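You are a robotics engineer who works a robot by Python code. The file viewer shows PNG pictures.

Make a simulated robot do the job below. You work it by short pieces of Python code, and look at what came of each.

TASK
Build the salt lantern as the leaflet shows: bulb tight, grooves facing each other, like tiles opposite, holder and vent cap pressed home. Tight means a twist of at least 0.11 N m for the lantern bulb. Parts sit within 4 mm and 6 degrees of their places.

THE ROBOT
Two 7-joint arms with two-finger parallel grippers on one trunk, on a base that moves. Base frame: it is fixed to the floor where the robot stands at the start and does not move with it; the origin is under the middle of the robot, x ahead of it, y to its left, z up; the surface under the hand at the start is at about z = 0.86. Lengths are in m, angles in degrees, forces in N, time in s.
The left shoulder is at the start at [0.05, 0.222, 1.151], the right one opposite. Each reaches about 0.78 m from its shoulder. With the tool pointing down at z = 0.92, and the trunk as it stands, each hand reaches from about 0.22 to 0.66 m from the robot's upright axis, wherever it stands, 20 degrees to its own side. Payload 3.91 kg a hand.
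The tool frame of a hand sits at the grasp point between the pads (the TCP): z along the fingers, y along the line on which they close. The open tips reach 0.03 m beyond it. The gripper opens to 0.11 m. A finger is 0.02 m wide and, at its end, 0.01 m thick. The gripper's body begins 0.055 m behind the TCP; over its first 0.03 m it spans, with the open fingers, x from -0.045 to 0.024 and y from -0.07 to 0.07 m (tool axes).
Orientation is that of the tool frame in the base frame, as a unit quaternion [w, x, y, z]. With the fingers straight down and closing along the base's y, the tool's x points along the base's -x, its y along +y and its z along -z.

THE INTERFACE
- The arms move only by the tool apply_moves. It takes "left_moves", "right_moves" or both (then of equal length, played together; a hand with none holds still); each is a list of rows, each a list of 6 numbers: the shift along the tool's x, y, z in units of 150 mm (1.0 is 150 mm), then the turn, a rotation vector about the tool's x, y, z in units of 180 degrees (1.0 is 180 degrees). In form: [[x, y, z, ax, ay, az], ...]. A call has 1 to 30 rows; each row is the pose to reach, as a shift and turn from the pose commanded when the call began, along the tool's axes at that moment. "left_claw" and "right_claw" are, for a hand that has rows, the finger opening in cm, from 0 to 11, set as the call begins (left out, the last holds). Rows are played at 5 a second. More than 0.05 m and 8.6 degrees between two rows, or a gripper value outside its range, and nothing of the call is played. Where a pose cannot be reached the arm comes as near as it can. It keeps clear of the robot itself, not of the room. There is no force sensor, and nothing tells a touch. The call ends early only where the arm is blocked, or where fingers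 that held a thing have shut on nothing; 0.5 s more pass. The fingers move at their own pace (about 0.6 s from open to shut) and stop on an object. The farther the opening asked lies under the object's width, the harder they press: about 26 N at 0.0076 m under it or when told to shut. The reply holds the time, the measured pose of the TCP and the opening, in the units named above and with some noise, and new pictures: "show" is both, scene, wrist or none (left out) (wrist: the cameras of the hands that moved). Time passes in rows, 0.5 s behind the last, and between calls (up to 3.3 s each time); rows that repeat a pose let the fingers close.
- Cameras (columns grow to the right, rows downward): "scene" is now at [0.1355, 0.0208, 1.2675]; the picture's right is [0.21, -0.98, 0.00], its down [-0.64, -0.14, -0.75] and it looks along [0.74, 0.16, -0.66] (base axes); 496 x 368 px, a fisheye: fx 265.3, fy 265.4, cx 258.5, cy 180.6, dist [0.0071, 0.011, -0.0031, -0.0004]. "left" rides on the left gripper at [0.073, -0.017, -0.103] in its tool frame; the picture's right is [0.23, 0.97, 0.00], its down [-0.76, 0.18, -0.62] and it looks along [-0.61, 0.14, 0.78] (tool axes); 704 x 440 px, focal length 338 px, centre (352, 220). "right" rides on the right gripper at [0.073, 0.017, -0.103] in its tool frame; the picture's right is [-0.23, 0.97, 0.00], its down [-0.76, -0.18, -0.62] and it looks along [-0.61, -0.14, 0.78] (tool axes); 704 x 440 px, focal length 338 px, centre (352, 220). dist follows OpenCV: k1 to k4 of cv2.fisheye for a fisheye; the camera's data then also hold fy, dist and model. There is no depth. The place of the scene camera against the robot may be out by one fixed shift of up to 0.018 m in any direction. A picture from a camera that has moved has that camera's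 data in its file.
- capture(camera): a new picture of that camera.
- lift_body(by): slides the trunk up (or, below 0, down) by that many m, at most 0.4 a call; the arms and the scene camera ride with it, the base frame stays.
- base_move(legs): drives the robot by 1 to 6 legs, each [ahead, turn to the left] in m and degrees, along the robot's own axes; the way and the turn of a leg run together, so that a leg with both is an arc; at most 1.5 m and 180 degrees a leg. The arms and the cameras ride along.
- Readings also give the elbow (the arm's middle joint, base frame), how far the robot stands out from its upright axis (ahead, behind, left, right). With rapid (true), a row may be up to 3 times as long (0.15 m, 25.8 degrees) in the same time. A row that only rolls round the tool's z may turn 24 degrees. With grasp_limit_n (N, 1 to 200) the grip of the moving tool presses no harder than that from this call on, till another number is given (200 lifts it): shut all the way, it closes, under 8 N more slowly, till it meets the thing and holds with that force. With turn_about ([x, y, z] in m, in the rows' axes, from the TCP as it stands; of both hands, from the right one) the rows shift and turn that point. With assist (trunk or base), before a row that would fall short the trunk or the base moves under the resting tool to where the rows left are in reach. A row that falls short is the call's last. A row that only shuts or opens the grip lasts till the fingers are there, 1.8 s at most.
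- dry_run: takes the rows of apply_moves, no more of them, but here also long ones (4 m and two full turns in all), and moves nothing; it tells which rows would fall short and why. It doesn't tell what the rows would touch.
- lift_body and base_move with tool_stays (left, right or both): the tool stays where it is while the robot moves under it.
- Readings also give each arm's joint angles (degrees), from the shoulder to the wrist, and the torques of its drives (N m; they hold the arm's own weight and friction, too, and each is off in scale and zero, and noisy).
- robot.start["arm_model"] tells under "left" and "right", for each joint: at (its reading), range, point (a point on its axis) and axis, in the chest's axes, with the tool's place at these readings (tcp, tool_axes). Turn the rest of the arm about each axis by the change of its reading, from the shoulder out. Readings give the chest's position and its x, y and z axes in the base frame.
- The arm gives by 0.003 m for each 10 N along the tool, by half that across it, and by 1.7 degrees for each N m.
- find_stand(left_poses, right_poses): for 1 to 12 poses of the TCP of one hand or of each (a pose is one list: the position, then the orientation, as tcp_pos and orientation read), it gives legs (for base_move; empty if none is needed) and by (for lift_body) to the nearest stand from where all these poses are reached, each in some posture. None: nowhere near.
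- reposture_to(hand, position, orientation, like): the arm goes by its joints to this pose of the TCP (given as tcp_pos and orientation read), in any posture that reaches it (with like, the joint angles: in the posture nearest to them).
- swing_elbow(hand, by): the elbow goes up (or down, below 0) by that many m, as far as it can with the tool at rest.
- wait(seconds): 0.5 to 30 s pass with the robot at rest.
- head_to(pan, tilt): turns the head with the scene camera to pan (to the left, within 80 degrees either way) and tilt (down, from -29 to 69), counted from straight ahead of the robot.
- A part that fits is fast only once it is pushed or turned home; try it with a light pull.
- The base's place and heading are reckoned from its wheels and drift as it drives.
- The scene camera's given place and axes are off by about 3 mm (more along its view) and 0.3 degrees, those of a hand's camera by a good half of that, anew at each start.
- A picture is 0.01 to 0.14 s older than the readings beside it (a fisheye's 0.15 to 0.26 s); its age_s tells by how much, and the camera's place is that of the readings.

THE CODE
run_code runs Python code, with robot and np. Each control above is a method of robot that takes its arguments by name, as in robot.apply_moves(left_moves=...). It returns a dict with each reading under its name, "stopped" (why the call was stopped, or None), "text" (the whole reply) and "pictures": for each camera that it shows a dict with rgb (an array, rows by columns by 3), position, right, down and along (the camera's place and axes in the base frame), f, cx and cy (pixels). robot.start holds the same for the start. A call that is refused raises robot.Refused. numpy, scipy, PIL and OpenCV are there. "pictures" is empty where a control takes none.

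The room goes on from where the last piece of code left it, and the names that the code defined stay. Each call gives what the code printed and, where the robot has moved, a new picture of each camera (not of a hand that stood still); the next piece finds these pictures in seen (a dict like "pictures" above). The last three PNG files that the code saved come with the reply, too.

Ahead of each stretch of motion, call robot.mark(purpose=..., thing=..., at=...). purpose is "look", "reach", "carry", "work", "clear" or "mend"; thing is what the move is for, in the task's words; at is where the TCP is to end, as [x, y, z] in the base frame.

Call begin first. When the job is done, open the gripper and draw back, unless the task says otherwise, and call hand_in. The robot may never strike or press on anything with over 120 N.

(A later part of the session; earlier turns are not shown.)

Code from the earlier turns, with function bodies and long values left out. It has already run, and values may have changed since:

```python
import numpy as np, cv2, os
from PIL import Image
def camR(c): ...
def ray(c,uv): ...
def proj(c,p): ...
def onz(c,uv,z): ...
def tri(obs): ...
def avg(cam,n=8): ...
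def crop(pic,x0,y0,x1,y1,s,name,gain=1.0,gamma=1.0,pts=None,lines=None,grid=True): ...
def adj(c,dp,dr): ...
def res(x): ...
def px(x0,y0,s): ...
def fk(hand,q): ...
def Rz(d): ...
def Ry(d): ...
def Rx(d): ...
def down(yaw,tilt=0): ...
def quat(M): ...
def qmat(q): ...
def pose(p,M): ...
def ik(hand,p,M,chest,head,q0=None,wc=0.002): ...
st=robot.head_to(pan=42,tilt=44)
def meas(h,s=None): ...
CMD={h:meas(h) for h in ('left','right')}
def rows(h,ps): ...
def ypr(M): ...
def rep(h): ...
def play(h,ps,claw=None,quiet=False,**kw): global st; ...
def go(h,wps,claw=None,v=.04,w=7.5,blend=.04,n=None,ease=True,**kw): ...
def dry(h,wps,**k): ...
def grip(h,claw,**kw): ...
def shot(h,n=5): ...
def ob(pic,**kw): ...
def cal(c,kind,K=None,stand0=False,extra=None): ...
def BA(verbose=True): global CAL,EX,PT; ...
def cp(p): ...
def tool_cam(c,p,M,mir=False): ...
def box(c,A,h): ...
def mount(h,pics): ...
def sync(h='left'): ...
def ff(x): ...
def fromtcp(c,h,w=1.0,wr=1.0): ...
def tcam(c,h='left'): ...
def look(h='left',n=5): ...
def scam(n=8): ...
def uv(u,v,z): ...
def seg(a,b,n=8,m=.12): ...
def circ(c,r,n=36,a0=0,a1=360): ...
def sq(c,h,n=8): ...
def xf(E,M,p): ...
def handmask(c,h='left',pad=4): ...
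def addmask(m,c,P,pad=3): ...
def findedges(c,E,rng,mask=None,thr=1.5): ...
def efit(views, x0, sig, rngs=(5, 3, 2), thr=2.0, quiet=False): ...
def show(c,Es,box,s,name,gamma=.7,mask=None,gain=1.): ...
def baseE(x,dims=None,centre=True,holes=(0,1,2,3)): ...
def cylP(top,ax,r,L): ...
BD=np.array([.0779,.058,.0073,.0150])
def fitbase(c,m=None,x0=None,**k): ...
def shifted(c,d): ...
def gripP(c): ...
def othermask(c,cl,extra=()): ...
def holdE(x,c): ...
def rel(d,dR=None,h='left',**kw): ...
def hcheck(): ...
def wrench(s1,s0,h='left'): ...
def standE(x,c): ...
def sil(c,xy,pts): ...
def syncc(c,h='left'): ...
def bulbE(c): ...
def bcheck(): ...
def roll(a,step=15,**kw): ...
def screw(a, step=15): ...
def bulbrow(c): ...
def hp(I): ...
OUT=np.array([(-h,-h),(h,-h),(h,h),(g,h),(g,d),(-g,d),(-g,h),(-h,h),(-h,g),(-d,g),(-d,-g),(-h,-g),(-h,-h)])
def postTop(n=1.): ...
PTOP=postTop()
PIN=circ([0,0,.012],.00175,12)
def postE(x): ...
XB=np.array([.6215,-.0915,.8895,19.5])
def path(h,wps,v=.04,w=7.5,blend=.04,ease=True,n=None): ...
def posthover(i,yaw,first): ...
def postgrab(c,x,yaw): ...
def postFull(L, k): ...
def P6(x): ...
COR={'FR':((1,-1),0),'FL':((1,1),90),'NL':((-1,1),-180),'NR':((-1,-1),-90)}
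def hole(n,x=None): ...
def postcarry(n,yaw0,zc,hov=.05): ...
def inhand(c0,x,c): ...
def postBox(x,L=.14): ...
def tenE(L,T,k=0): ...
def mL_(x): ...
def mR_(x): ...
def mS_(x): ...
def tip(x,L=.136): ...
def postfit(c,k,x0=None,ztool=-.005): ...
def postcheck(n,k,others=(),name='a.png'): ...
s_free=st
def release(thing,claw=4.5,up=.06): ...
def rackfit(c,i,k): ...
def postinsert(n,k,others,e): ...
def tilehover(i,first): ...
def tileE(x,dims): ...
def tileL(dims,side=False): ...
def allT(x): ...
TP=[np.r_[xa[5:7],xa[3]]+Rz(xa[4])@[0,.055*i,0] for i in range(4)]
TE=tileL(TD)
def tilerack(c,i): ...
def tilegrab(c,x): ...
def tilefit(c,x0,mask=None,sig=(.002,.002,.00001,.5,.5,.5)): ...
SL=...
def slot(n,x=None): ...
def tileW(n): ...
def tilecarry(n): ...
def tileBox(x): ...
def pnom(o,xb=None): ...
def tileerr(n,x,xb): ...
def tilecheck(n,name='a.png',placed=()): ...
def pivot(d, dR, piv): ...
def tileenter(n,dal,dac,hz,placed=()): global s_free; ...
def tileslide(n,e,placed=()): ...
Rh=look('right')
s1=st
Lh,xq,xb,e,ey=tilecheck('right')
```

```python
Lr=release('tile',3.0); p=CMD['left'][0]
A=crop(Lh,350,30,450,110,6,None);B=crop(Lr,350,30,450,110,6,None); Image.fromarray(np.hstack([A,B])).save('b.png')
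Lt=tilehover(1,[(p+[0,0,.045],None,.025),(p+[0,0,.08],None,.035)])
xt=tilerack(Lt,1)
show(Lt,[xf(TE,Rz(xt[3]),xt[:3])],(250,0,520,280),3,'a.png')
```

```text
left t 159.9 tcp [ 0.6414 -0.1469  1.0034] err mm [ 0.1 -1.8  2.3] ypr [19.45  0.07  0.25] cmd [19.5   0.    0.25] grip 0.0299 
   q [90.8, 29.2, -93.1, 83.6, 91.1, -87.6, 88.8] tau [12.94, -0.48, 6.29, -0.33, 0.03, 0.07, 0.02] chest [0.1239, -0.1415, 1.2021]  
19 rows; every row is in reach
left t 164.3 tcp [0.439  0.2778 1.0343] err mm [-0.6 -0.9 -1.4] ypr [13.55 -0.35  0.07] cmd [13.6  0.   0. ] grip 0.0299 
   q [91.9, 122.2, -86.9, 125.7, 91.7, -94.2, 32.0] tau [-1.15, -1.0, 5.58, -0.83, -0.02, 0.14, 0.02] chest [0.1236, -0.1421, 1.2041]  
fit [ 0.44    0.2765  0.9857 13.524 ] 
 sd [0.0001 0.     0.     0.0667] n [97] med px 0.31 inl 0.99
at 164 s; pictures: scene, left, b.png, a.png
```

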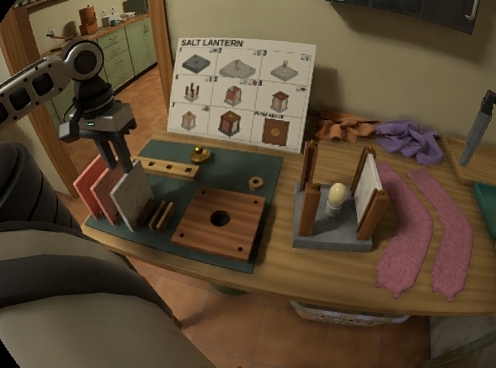

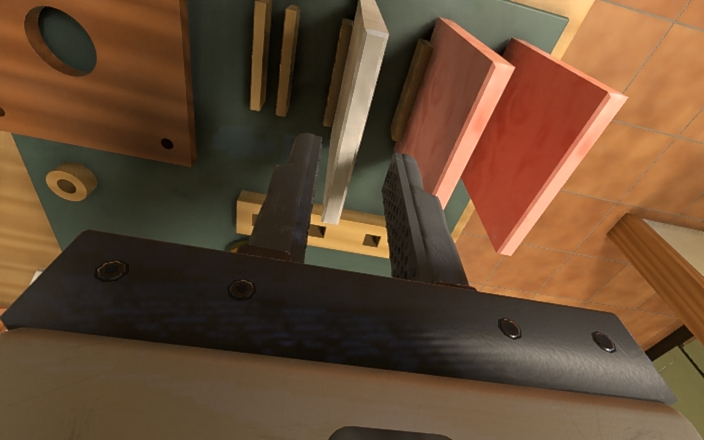

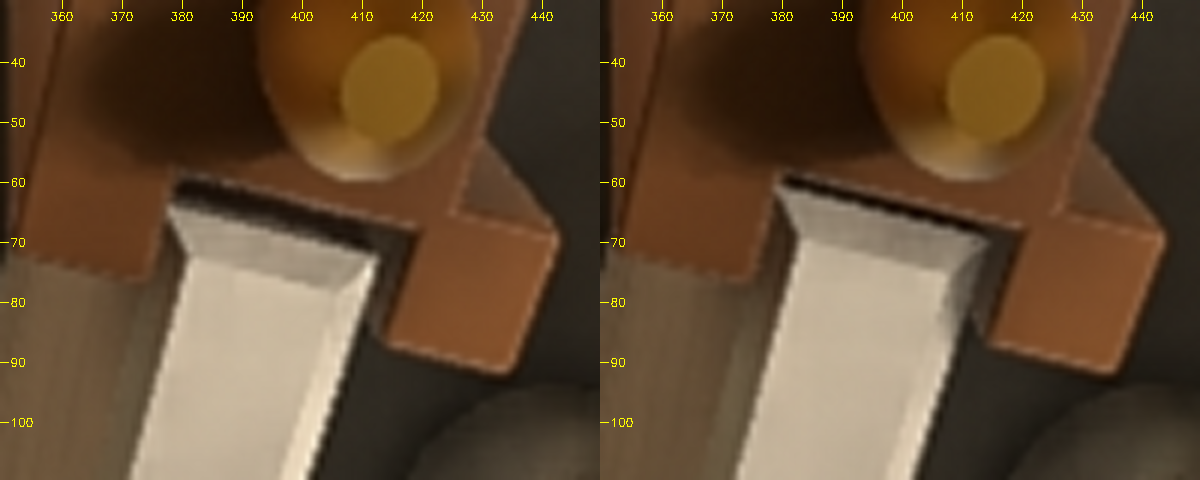

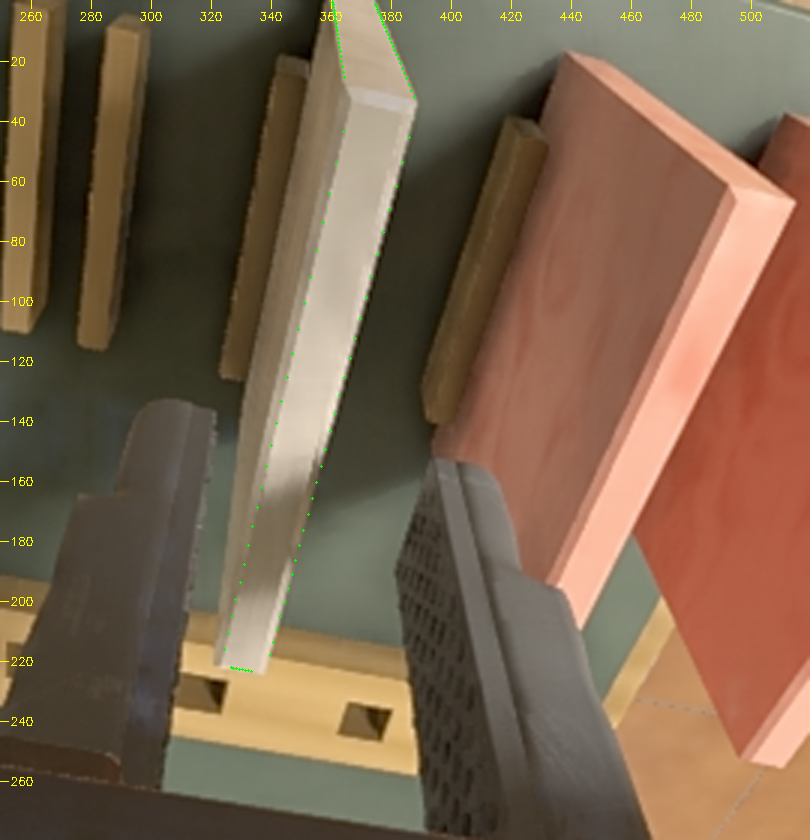

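```python
def tileW(n):
    p=CMD['left'][0]; H=slot(n); M=down(XB[3]+SL[n][1]); dd=H-p; dd[2]=0; dd/=np.linalg.norm(dd); L=.17 if n!='left' else .11
    return [(p+[0,0,.04],None,.015),(p+[0,0,.09],None,.03),(H-L*dd+[0,0,.15],M,.035),(H+[0,0,.15],M,.03),(H+[0,0,.127],M,.012)]
Lg=tilegrab(Lt,xt); xg=tilefit(Lg,[*xt,0,0])
assert .009<st['left_grip_width']<.0105
dry('left',tileW('left')); tilecarry('left')
Lh,xq,xb,e,ey=tilecheck('left',placed=['right'])
```

```text
left t 165.7 tcp [0.4398 0.278  0.9805] err mm [-0.2  1.5 -0.2] ypr [13.78  0.13 -0.1 ] cmd [13.52  0.    0.  ] grip 0.0299 
   q [90.4, 121.4, -97.4, 125.1, 86.0, -84.4, 32.4] tau [-1.01, -0.56, 5.56, -0.06, -0.03, 0.17, 0.04] chest [0.1236, -0.1421, 1.2038]  
left t 166.3 tcp [0.4399 0.2779 0.9804] err mm [-0.1  1.4 -0.3] ypr [13.67  0.13 -0.1 ] cmd [13.52  0.    0.  ] grip 0.0097 
   q [90.4, 121.4, -97.4, 125.1, 86.0, -84.4, 32.3] tau [-0.46, 0.04, 5.65, -0.02, -0.01, 0.07, 0.02] chest [0.1236, -0.1421, 1.2038]  
fit [ 0.4379  0.2774  0.9857 14.3991  0.3751 -0.3652] 
 sd [0.0001 0.0001 0.     0.1098 0.0619 0.0579] n [72] med px 0.16 inl 0.89
20 rows; every row is in reach
left t 170.7 tcp [ 0.6028 -0.0362  1.1368] err mm [0.7 0.6 0.3] ypr [19.45  0.    0.  ] cmd [19.5  0.   0. ] grip 0.0096 
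   q [104.8, 49.7, -86.3, 100.7, 102.4, -102.7, 87.0] tau [10.68, -1.05, 6.85, -1.79, 0.0, 0.13, -0.05] chest [0.1232, -0.1415, 1.2048]  
fit [ 0.602  -0.0357  1.1421 19.5997 -0.4619 -0.0255] 
 sd [0.0001 0.0001 0.     0.123  0.0668 0.0576] n [76] med px 0.22 inl 0.95
fit [ 0.6205 -0.0918  0.8891 19.4412] 
 sd [0.0015 0.0029 0.0028 0.2309] n [21] med px 0.05 inl 1.00
bottom-slot (along, across, z) mm [ 0.96  0.22 13.06] yaw 0.16 top-bottom mm [0.27 0.93]
at 171 s; pictures: scene, left, a.png
```

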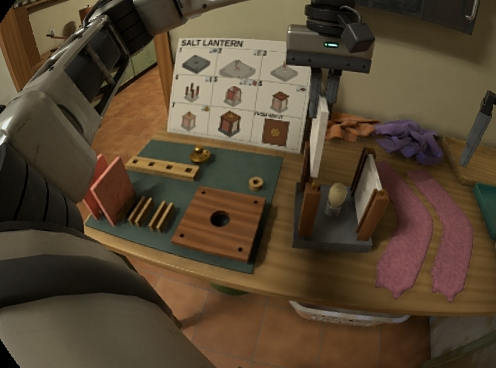

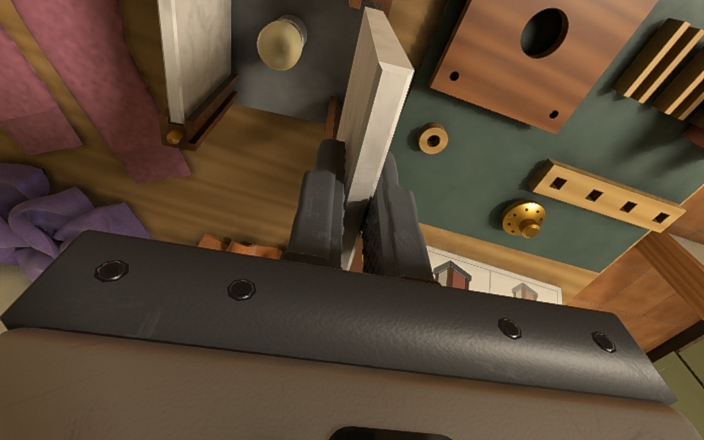

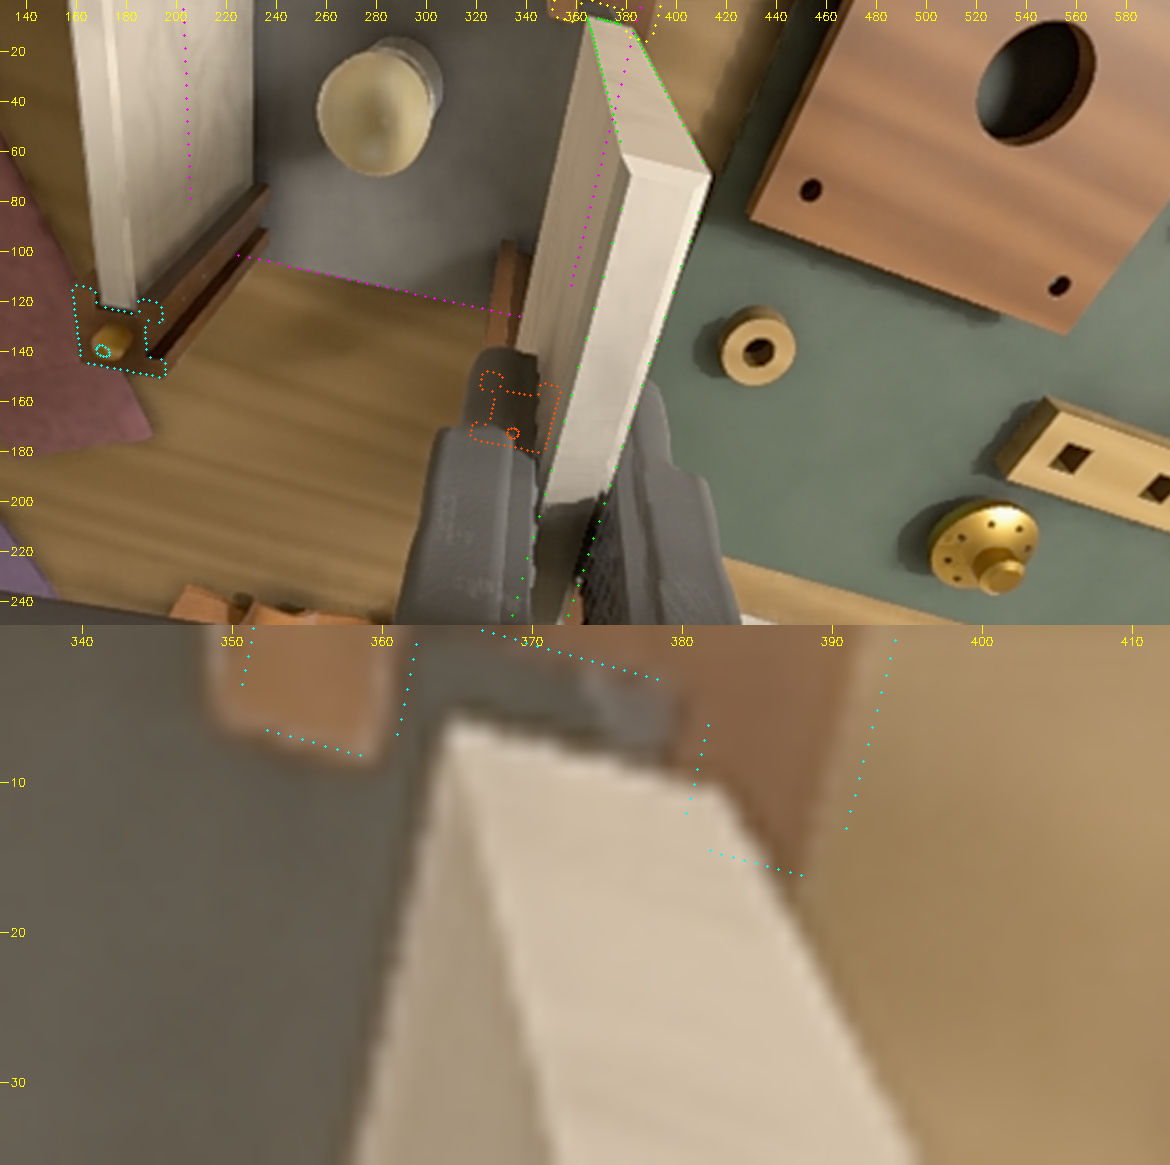

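```python
def hidden(c,P,boxes,eps=.0006):
    o=c['position']; hid=np.zeros(len(P),bool)
    for (C0,A,hh) in boxes:
        o2=A.T@(o-C0); D=(P-o)@A; hh=np.array(hh)-eps
        with np.errstate(divide='ignore',invalid='ignore'):
            t1=(-hh-o2)/D; t2=(hh-o2)/D
        tn=np.minimum(t1,t2).max(1); tf=np.maximum(t1,t2).min(1)
        hid|=(tn<tf)&(tn<1)&(tf>0)
    return hid
def pboxes(x):
    A=P6(x); B=[((.0025,-.0025),(.0095,.0095)),((0,-.0089),(.012,.0031)),((.0089,0),(.0031,.012)),((-.0089,.0089),(.0031,.0031))]
    return [(x[:3]+A@[*c_,-.06],A,[*h_,.06]) for c_,h_ in B]
def tbox(x,H=.118,grow=0): A=P6(x); return [(np.array(x[:3])+A@[0,0,-H/2],A,np.array([.0504,.005,H/2])+grow)]
PV=np.vstack([PTOP,PIN]+[seg([*a,0],[*a,-.12],10,.05) for a in OUT[:-1] if max(abs(a))>.011]+[xf(PTOP,np.eye(3),[0,0,-.12])[::2]])
def lanternfit(c,held=(),placed=(),mask=None,x0=None,quiet=False):
    x0=XB if x0 is None else x0
    boxes=list(held)+[b for o in COR for b in pboxes(pnom(o,x0))]+[b for t in placed for b in tbox([*(slot(t,x0)-[0,0,.002]),x0[3]+SL[t][1],0,0],grow=.001)]+[(x0[:3]+[0,0,.05],Rz(a),[.015,.015,.028]) for a in(0,45)]
    Z=np.zeros(4); parts={'base':baseE(Z,BD,False,())}
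    for o in COR: q=pnom(o,Z); parts[o]=xf(PV,P6(q),q[:3])
    vis={k:E[~hidden(c,xf(E,Rz(x0[3]),x0[:3])[:,:3],boxes)] for k,E in parts.items()}
    EA=np.vstack(list(vis.values())+[vis['base']]*2)
    if mask is None and 'M' in c: mask=handmask(c,pad=1)
    xb=efit([(c,lambda x:xf(EA,Rz(x[3]),x[:3]),mask)],x0,[.003,.003,.001,.2],rngs=(4,3,2),quiet=quiet)
    return xb,vis,mask
def tilecheck(n,name='a.png',placed=(),c=None):
    c=look() if c is None else c; x=tilefit(c,inhand(Lg,xg,c))
    xb,vis,m=lanternfit(c,tbox(x,grow=.0015),placed); e,ey=tileerr(n,x,xb)
    Es=[xf(TE,P6(x),x[:3])]+[xf(E,Rz(xb[3]),xb[:3]) for E in vis.values() if len(E)]
    A=show(c,Es,(130,0,600,250),2.5,None); B=show(c,[xf(postTop(3),Rz(pnom(o,xb)[3]),pnom(o,xb)[:3]) for o in COR],(335,0,413,36),15,None,gamma=.6)
    Image.fromarray(np.vstack([A[:,:1170],B[:,:1170]])).save(name)
    return c,x,xb,e,ey
Lg,xg=Lh,xq
Lh,xq,xb,e,ey=tilecheck('left',placed=['right'],c=Lh)
Sh=scam(); crop(Sh,285,120,345,215,11,'b.png',gamma=.7)
```

```text
fit [ 0.602  -0.0357  1.1421 19.5734 -0.4735 -0.0187] 
 sd [0.0001 0.0001 0.     0.1119 0.0652 0.0579] n [76] med px 0.22 inl 0.95
fit [ 0.6205 -0.0924  0.8896 19.7052] 
 sd [0.0001 0.0001 0.0002 0.0745] n [227] med px 0.25 inl 0.89
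bottom-slot (along, across, z) mm [ 1.37  0.77 12.52] yaw -0.13 top-bottom mm [0.3  0.95]
at 171 s; pictures: a.png, b.png
```

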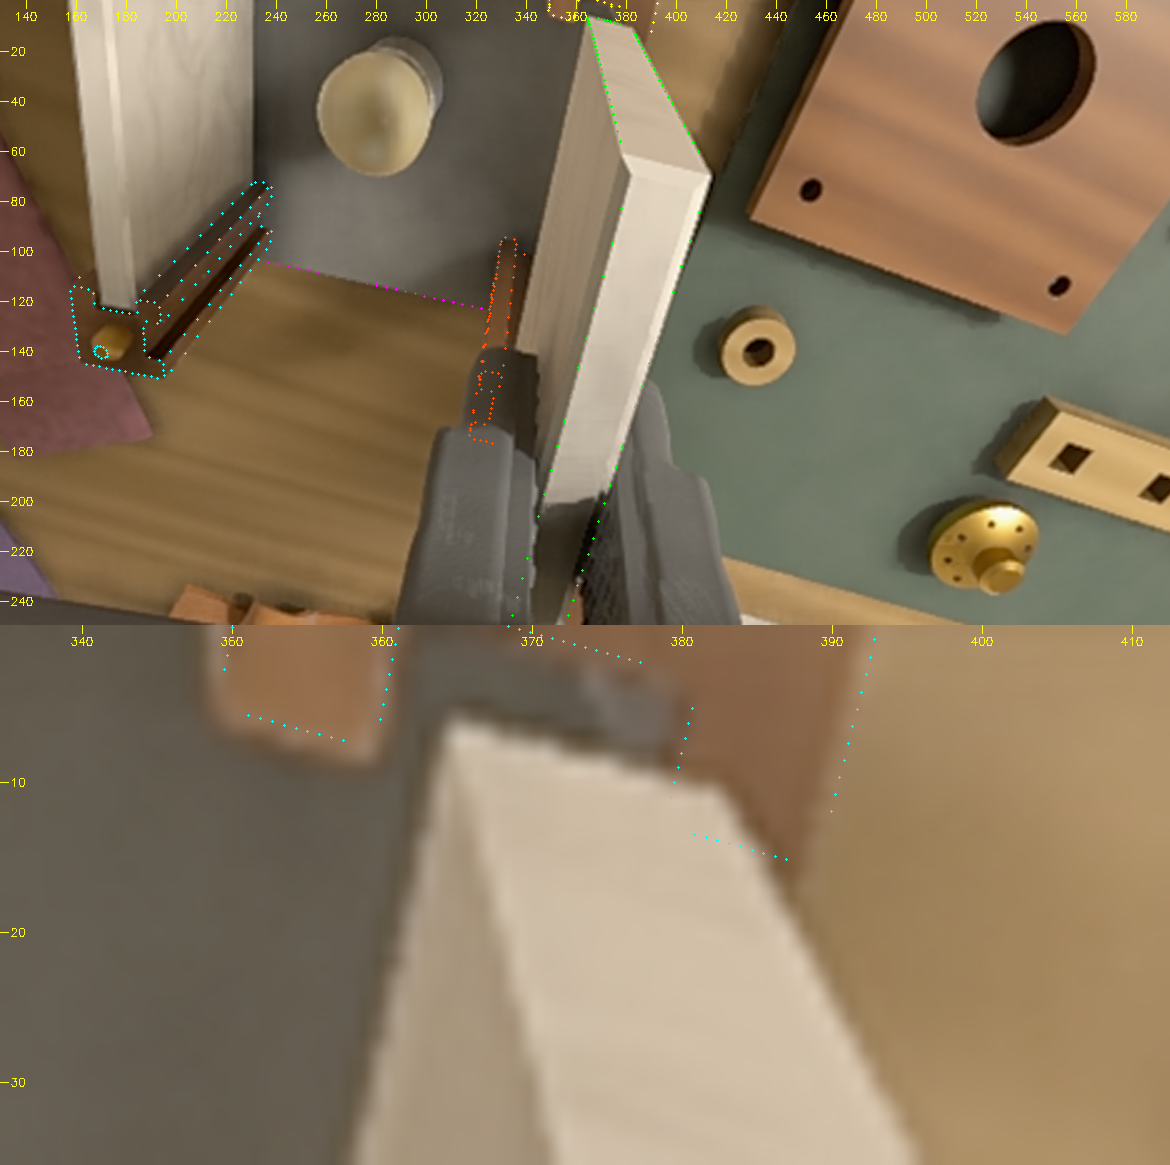

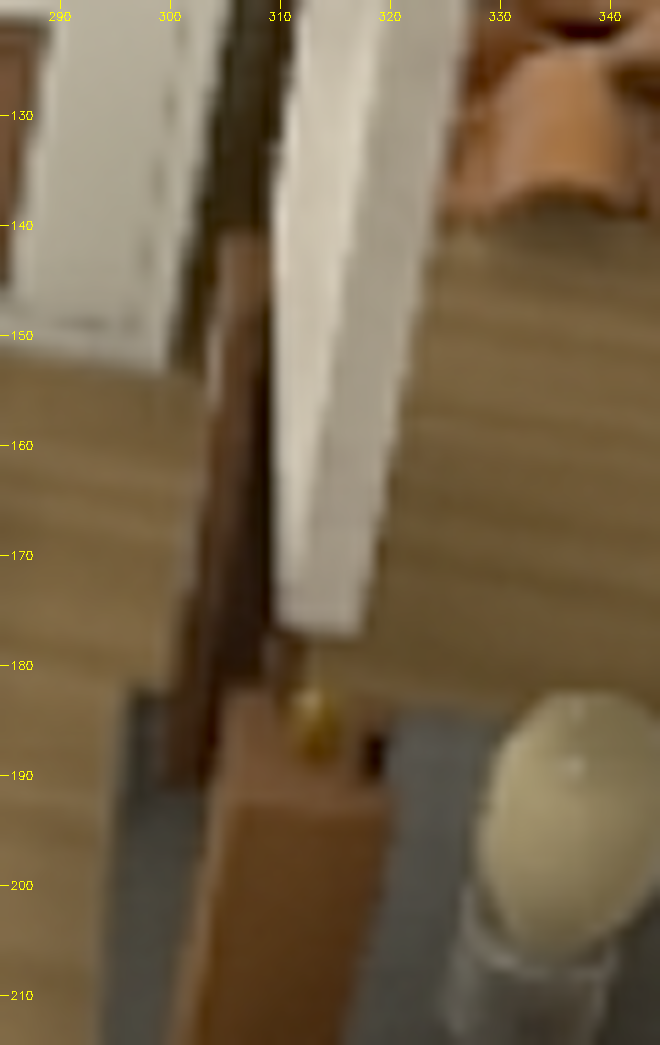

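```python
def tileslide(n,e,placed=()):
    p,M=CMD['left']; D=e[2]+.1232
    go('left',[(p+[0,0,-D+.008],M,.015),(p+[0,0,-D],M,.004)],blend=.002)
    F=wrench(st,s_free); return F,tilecheck(n,placed=placed,name='b.png')
def tilein(n,dal,dac,e,placed):
    F,(c,x,xb,e,ey)=tileenter(n,dal,dac,e[2],placed)
    if F[2]>-3 and e[2]<-.006 and np.abs(inhand(Lg,xg,c)-x)[4:].max()<.5:
        F,(c,x,xb,e,ey)=tileslide(n,e,placed)
    return c,x,xb,e,ey
Lh,xq,xb,e,ey=tilein('left',-.00085,-.0009,e,['right'])
```

```text
left t 172.2 tcp [ 0.6025 -0.0368  1.1171] err mm [0.9 1.2 1.1] ypr [19.45  0.    0.  ] cmd [19.5  0.   0. ] grip 0.0096 
   q [102.5, 50.4, -87.0, 102.3, 100.6, -100.4, 87.5] tau [10.7, -0.67, 6.77, -1.27, -0.08, 0.17, -0.03] chest [0.1232, -0.1415, 1.2048]  
force by hand N [ 0.3 -0.  -0.4]
fit [ 0.6017 -0.0362  1.1224 19.5152 -0.4306  0.0093] 
 sd [0.0001 0.0001 0.     0.1097 0.0657 0.0585] n [75] med px 0.23 inl 0.96
fit [ 0.621  -0.0924  0.8899 19.6582] 
 sd [0.0001 0.     0.0001 0.043 ] n [222] med px 0.21 inl 0.91
bottom-slot (along, across, z) mm [ 0.43  0.49 -7.49] yaw -0.14 top-bottom mm [0.32 0.84]
left t 174.7 tcp [ 0.6031 -0.0354  1.0026] err mm [1.5 2.6 2.3] ypr [19.45  0.13 -0.09] cmd [19.5  0.   0. ] grip 0.0096 
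   q [91.0, 51.9, -93.6, 105.5, 90.0, -87.1, 87.9] tau [9.05, -0.61, 6.07, -0.67, 0.07, 0.24, 0.01] chest [0.123, -0.1415, 1.2047]  
force by hand N [-0.4 -0.7 -3.4]
fit [ 0.6035 -0.0344  1.0079 19.9221 -2.4957  1.804 ] 
 sd [0.0001 0.0001 0.     0.1166 0.2826 0.2575] n [52] med px 0.22 inl 0.83
fit [ 0.6215 -0.0904  0.8899 19.4478] 
 sd [0.     0.     0.0001 0.0229] n [170] med px 0.20 inl 0.94
bottom-slot (along, across, z) mm [  -3.69   -2.88 -121.83] yaw 0.47 top-bottom mm [5.3  3.67]
at 175 s; pictures: scene, left, a.png, b.png
```

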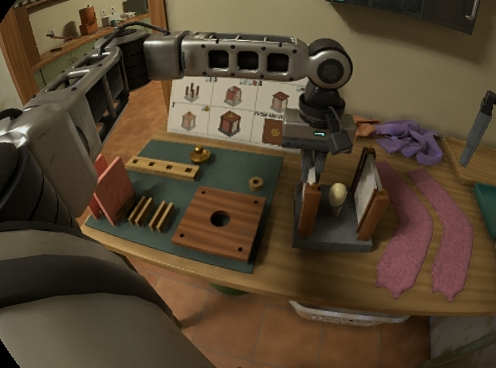

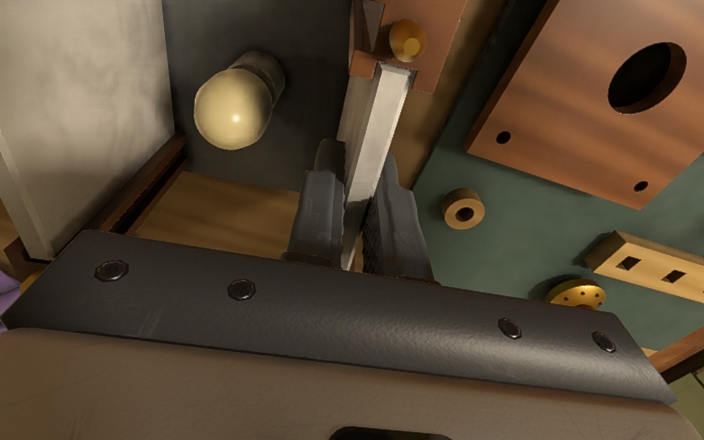

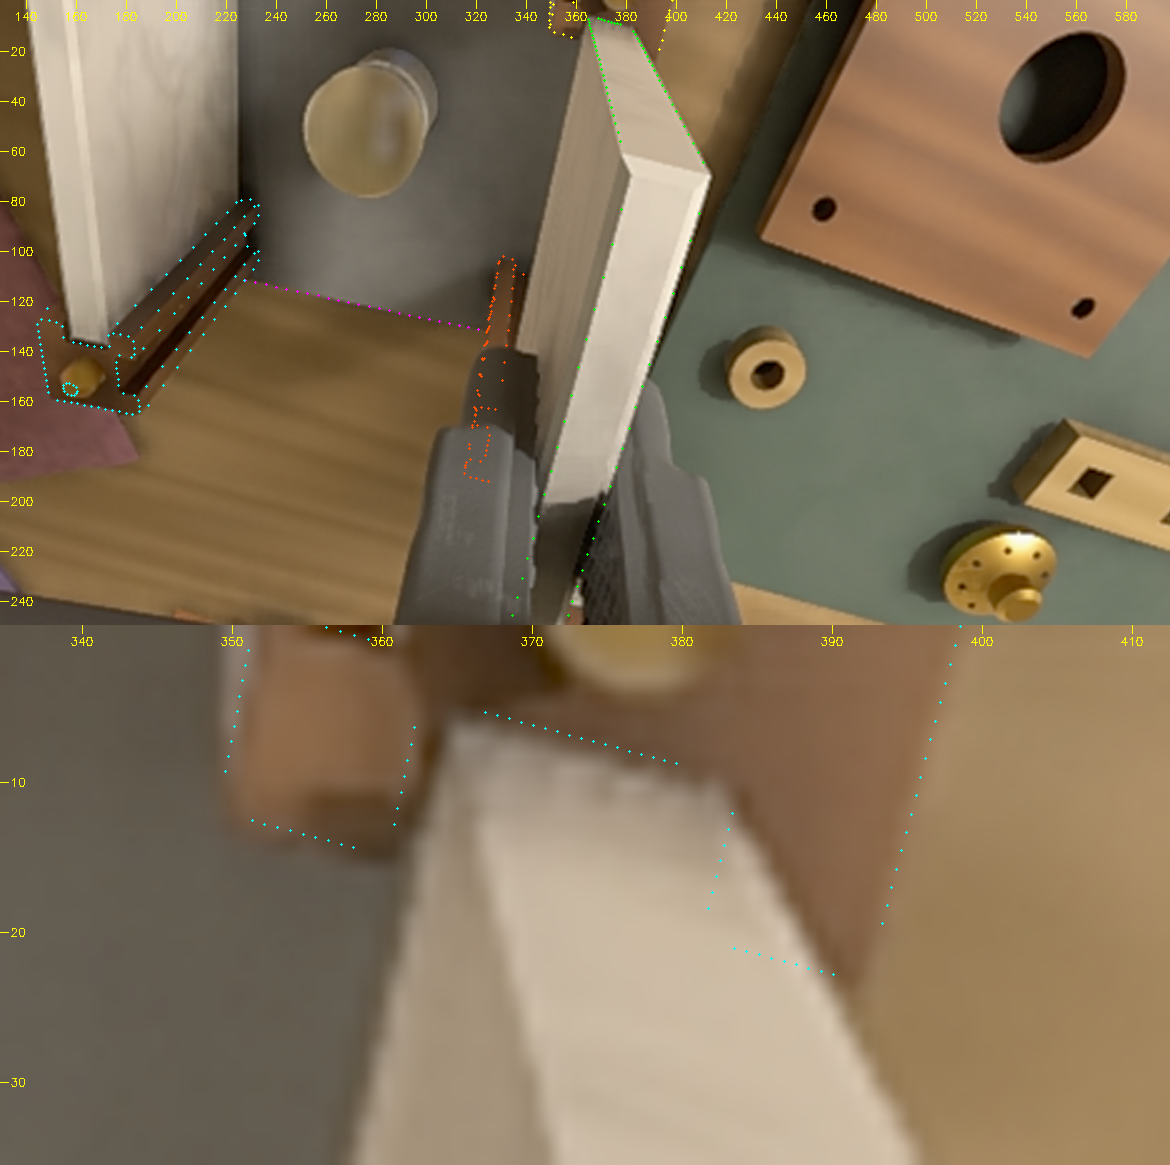

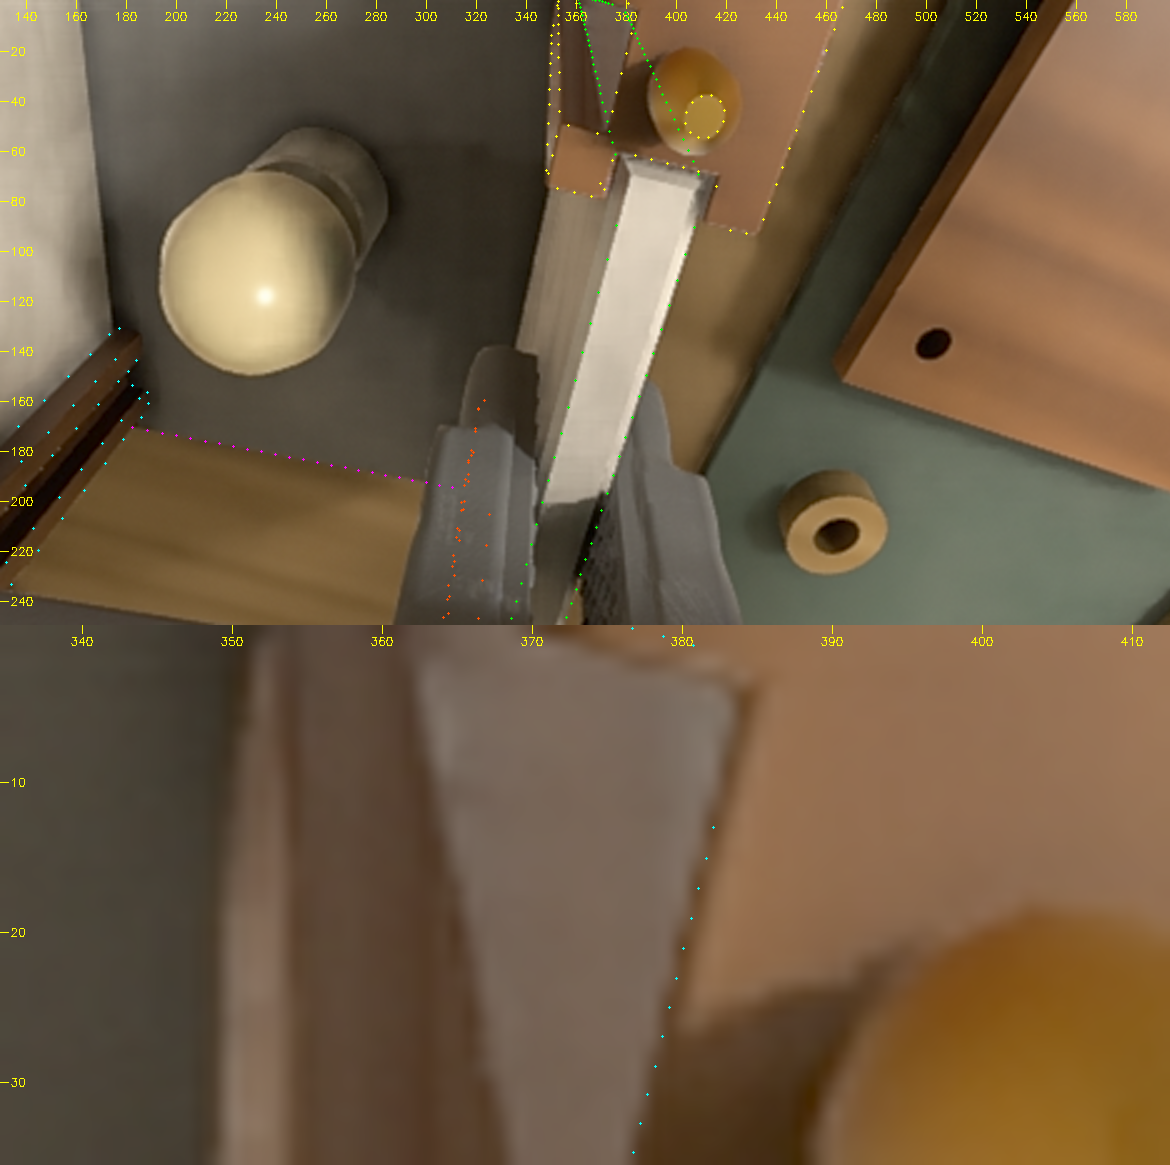

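```python
Lr=release('tile',3.0); p=CMD['left'][0]
Lt=tilehover(2,[(p+[0,0,.045],None,.025),(p+[0,0,.08],None,.035)])
xt=tilerack(Lt,2); assert np.linalg.norm(xt[:3]-TP[2])<.004
Lg=tilegrab(Lt,xt)
def tilehand(c): return tilefit(c,[*(c['p']+c['M']@[.0002,.0008,0])[:2],TP[0][2],ypr(c['M'])[0],-.4,0])
xg=tilehand(Lg)
assert .009<st['left_grip_width']<.0105
dry('left',tileW('far')); tilecarry('far')
Lh,xq,xb,e,ey=tilecheck('far',placed=['right','left'])
Rh=look('right'); crop(Rh,480,0,704,200,5,'b.png',gamma=.7)
```

```text
left t 175.3 tcp [ 0.6017 -0.0365  1.0014] err mm [0.1 1.5 1.1] ypr [19.45  0.13 -0.09] cmd [19.5  0.   0. ] grip 0.0298 
   q [90.8, 51.9, -93.7, 105.5, 89.8, -86.9, 87.9] tau [10.17, 0.22, 6.42, 0.04, -0.04, 0.16, 0.06] chest [0.123, -0.1415, 1.2045]  
17 rows; every row is in reach
left t 179.1 tcp [0.4264 0.3322 1.0337] err mm [-0.4  0.1 -2. ] ypr [14.01 -0.2  -0.26] cmd [13.6  0.   0. ] grip 0.0298 
   q [90.1, 126.5, -86.4, 118.0, 91.8, -93.0, 20.4] tau [-2.0, -0.1, 5.87, -0.73, -0.05, 0.13, 0.0] chest [0.1229, -0.1419, 1.2051]  
fit [ 0.4267  0.3315  0.9857 13.6295] 
 sd [0.0001 0.     0.     0.071 ] n [100] med px 0.23 inl 1.00
left t 180.3 tcp [0.4251 0.3326 0.9804] err mm [-1.6  1.1 -0.3] ypr [13.44  0.07  0.35] cmd [13.63  0.    0.  ] grip 0.0298 
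   q [89.2, 125.9, -96.4, 117.9, 86.9, -83.7, 20.5] tau [-1.38, -0.49, 5.79, -0.44, -0.05, 0.13, -0.01] chest [0.1237, -0.143, 1.2038]  
left t 180.8 tcp [0.4252 0.3324 0.9804] err mm [-1.5  0.9 -0.3] ypr [13.44  0.09  0.24] cmd [13.63  0.    0.  ] grip 0.0099 
   q [89.2, 125.9, -96.4, 117.9, 86.9, -83.7, 20.5] tau [-1.47, 0.53, 6.03, -0.34, -0.05, 0.03, -0.01] chest [0.1237, -0.1431, 1.2038]  
fit [ 0.425   0.333   0.9857 13.6915 -0.3083  0.2125] 
 sd [0.0001 0.0001 0.     0.1515 0.0647 0.0574] n [78] med px 0.26 inl 0.95
26 rows; every row is in reach
left t 186.3 tcp [ 0.6753 -0.0738  1.1354] err mm [-0.9 -1.7 -1.1] ypr [-70.78   0.09  -0.07] cmd [-70.5   0.    0. ] grip 0.0099 
   q [103.5, 36.2, -88.2, 77.6, 98.7, -102.0, -13.4] tau [13.51, -0.71, 7.03, -0.8, -0.02, 0.01, -0.03] chest [0.1239, -0.143, 1.2041]  
fit [  0.6759  -0.0735   1.1407 -70.5704   0.3013   0.4452] 
 sd [0.0001 0.0001 0.     0.1537 0.0563 0.0751] n [76] med px 0.21 inl 0.92
fit [ 0.6223 -0.09    0.8893 19.6971] 
 sd [0.0001 0.0001 0.0002 0.0445] n [194] med px 0.21 inl 0.93
bottom-slot (along, across, z) mm [ 1.67 -2.68 11.47] yaw -0.27 top-bottom mm [0.91 0.67]
at 186 s; pictures: scene, left, a.png, b.png
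```

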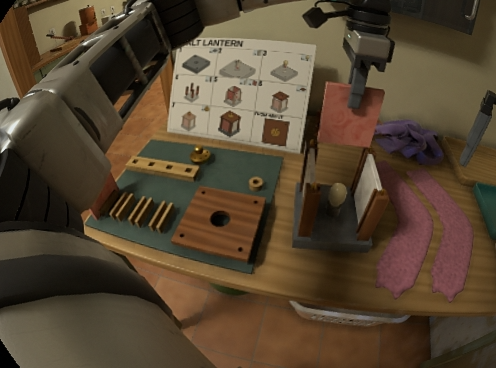

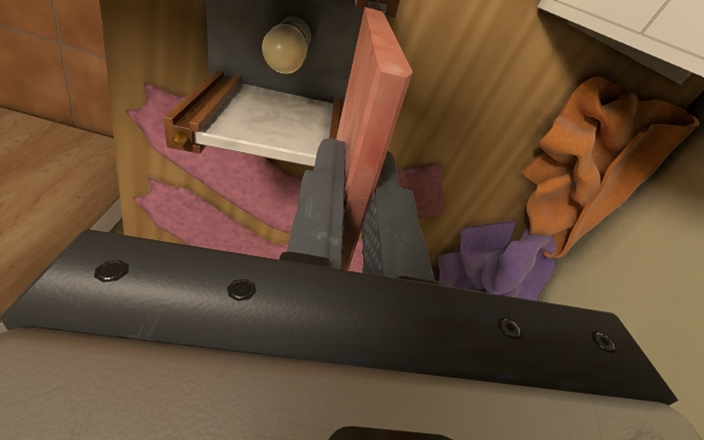

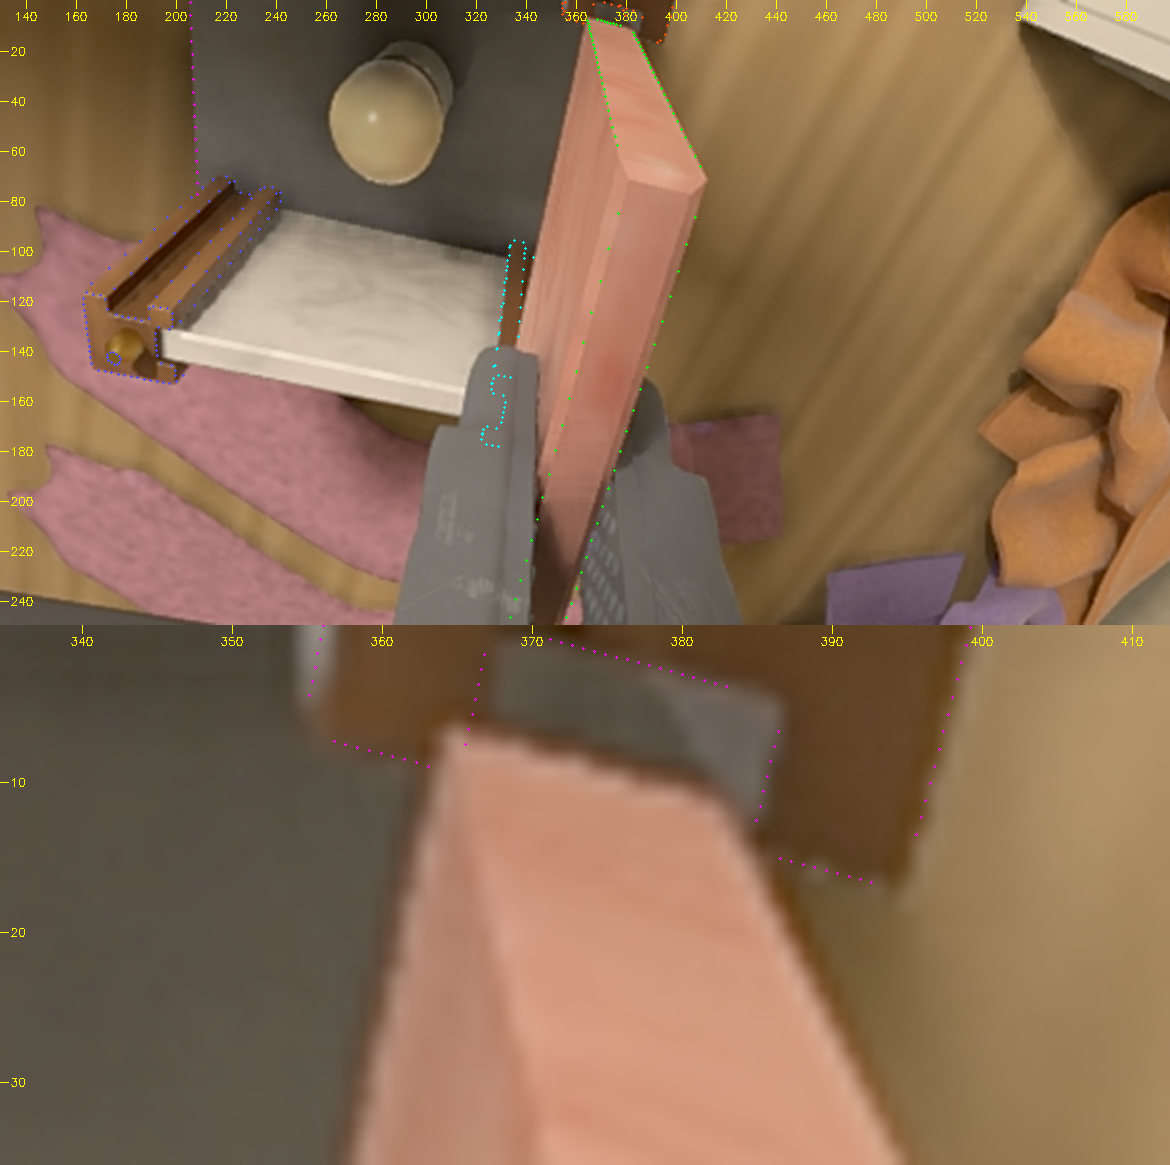

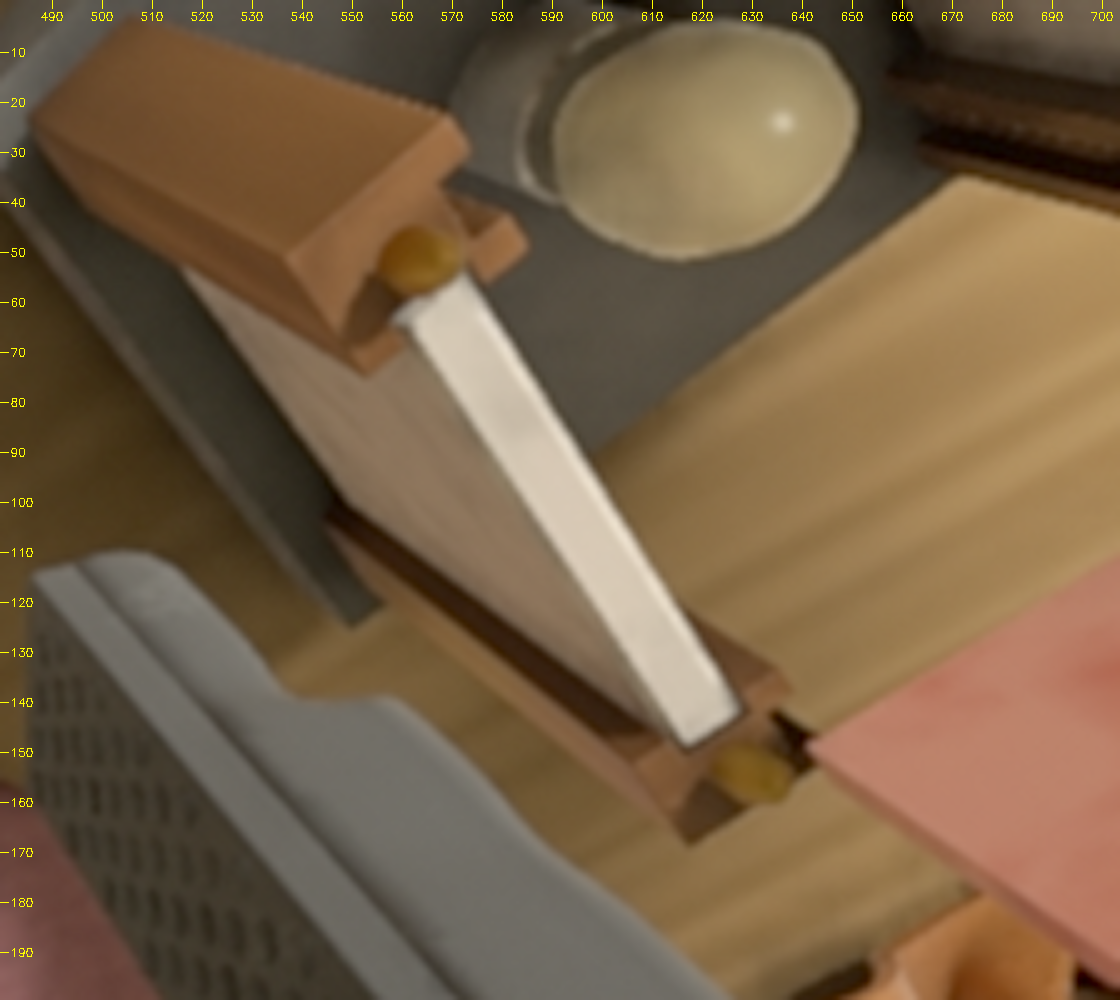

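```python
def tilenear(n,e,ey,placed,bias=.0002):
    A=Rz(XB[3]+SL[n][1]); dd=-e+A@[bias,0,0]; dd[2]=-(e[2]-.002)
    go('left',[pivot(dd,Rz(-ey*.6),[0,0,0])],v=.006)
    return tilecheck(n,placed=placed)
PL=['right','left']
Lh,xq,xb,e,ey=tilenear('far',e,ey,PL)
ea=Rz(-(XB[3]-90))@e
if abs(ea[0]-.0002)<.0009 and abs(ea[1])<.0009 and abs(ey)<.4:
    Lg,xg=Lh,xq
    Lh,xq,xb,e,ey=tilein('far',-(ea[0]-.0002),-ea[1],e,PL)
```

```text
left t 187.2 tcp [ 0.6772 -0.0725  1.1256] err mm [-1.  -2.6 -1.4] ypr [-70.78   0.09  -0.07] cmd [-70.34   0.     0.  ] grip 0.0099 
   q [102.4, 36.7, -88.4, 78.0, 98.0, -101.1, -13.8] tau [13.19, -0.51, 6.7, -1.03, -0.06, 0.13, -0.04] chest [0.124, -0.143, 1.2041]  
fit [  0.6778  -0.0722   1.1309 -70.6064   0.3368   0.4875] 
 sd [0.0001 0.0001 0.     0.1539 0.0557 0.0735] n [76] med px 0.21 inl 0.92
fit [ 0.6226 -0.0917  0.889  19.5823] 
 sd [0.     0.0001 0.0001 0.0416] n [202] med px 0.25 inl 0.91
bottom-slot (along, across, z) mm [-0.79 -0.19  1.94] yaw -0.19 top-bottom mm [1.01 0.73]
at 187 s; pictures: scene, left, a.png
```

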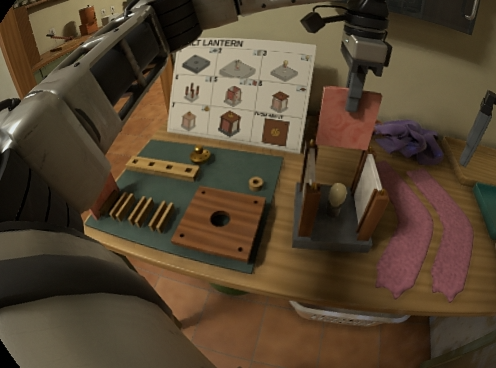

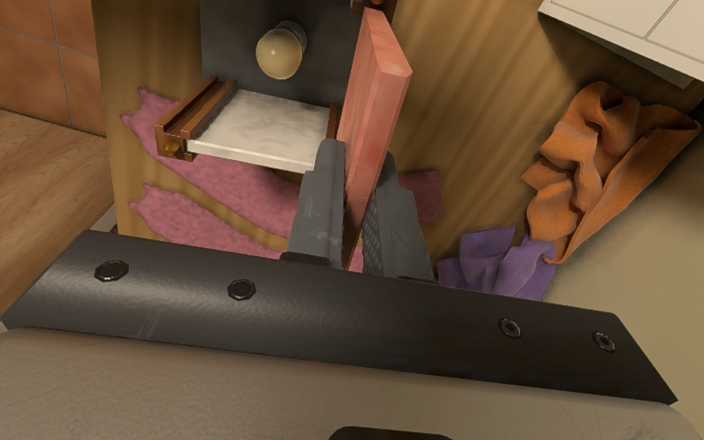

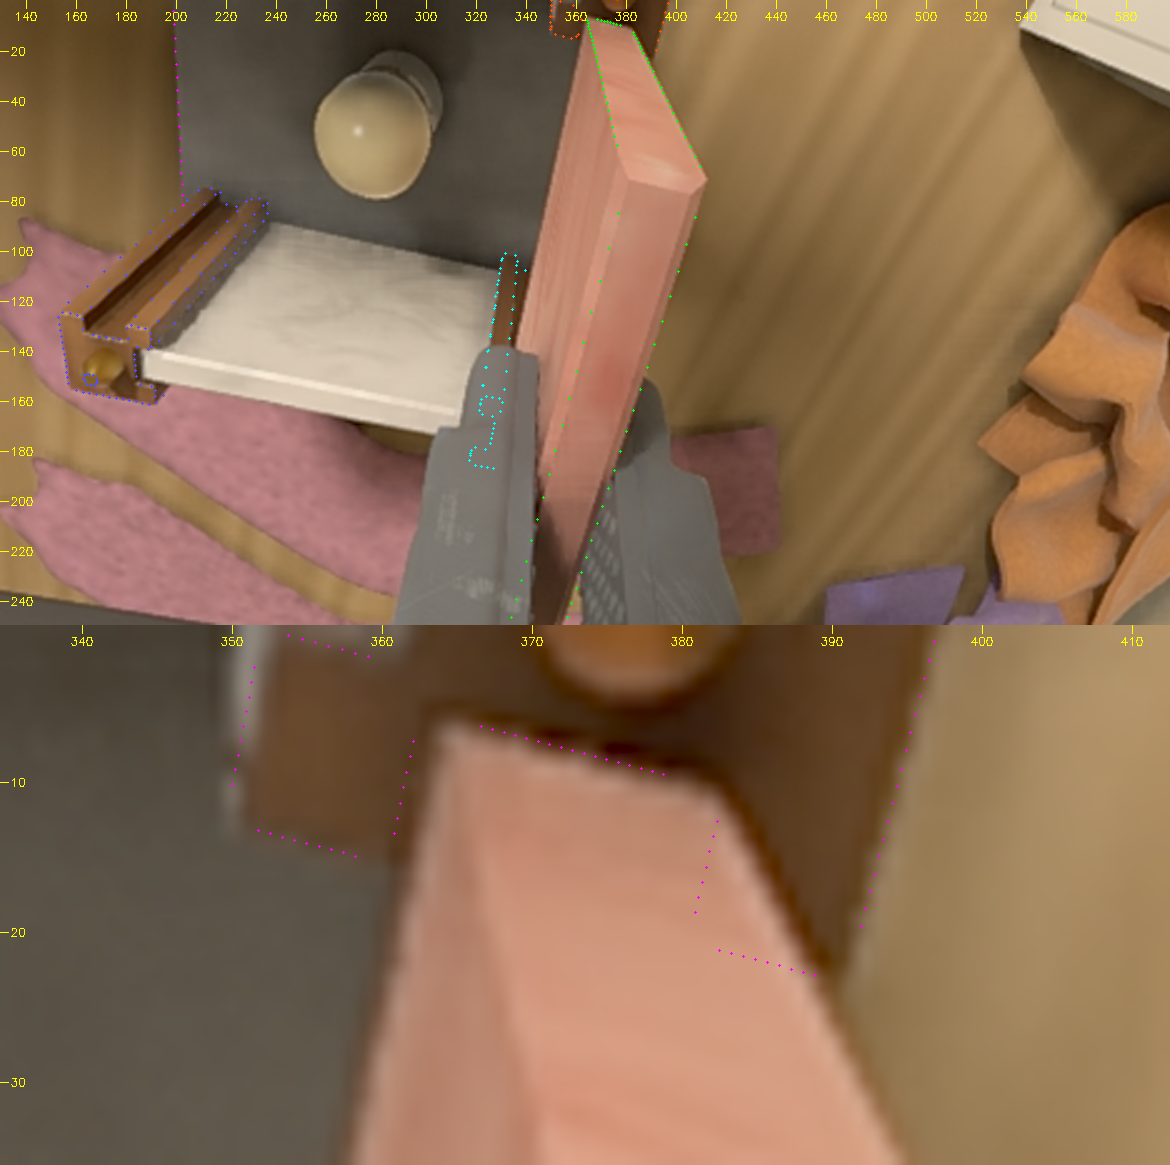

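```python
Lg,xg=Lh,xq
Lh,xq,xb,e,ey=tilein('far',.0009,.0002,e,PL)
```

```text
left t 188.1 tcp [ 0.6775 -0.0729  1.1157] err mm [-1.2 -2.3 -1.4] ypr [-70.78   0.16   0.03] cmd [-70.34   0.     0.  ] grip 0.0099 
   q [101.4, 36.8, -88.6, 78.5, 97.4, -100.0, -13.5] tau [13.38, -0.29, 6.83, -0.87, -0.02, 0.1, 0.01] chest [0.124, -0.143, 1.2041]  
force by hand N [-0.3  0.   0.4]
fit [  0.6781  -0.0726   1.121  -70.5545   0.3803   0.4832] 
 sd [0.0001 0.0001 0.     0.1535 0.0633 0.0826] n [76] med px 0.26 inl 0.89
fit [ 0.6221 -0.091   0.888  19.7119] 
 sd [0.0001 0.0001 0.0002 0.0465] n [196] med px 0.26 inl 0.93
bottom-slot (along, across, z) mm [ 0.54  0.24 -6.96] yaw -0.27 top-bottom mm [1.09 0.68]
left t 190.5 tcp [ 0.6761 -0.0727  1.0032] err mm [-2.6 -2.1  2.3] ypr [-70.88   0.     0.  ] cmd [-70.34   0.     0.  ] grip 0.0099 
   q [90.9, 38.6, -93.4, 82.2, 91.1, -87.3, -12.4] tau [10.78, -0.51, 5.86, -0.7, 0.04, 0.36, -0.02] chest [0.1217, -0.141, 1.2029]  
force by hand N [ 0.2 -1.3 -4.5]
fit [  0.677   -0.0737   1.0085 -70.7967   0.3877   1.1205] 
 sd [0.0001 0.0001 0.     0.0847 0.0886 0.1048] n [46] med px 0.34 inl 0.74
fit [ 0.6212 -0.0911  0.89   19.5454] 
 sd [0.     0.     0.0001 0.0257] n [166] med px 0.27 inl 0.84
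bottom-slot (along, across, z) mm [   0.7    -1.59 -121.5 ] yaw -0.34 top-bottom mm [1.55 1.94]
at 191 s; pictures: scene, left, a.png, b.png
```

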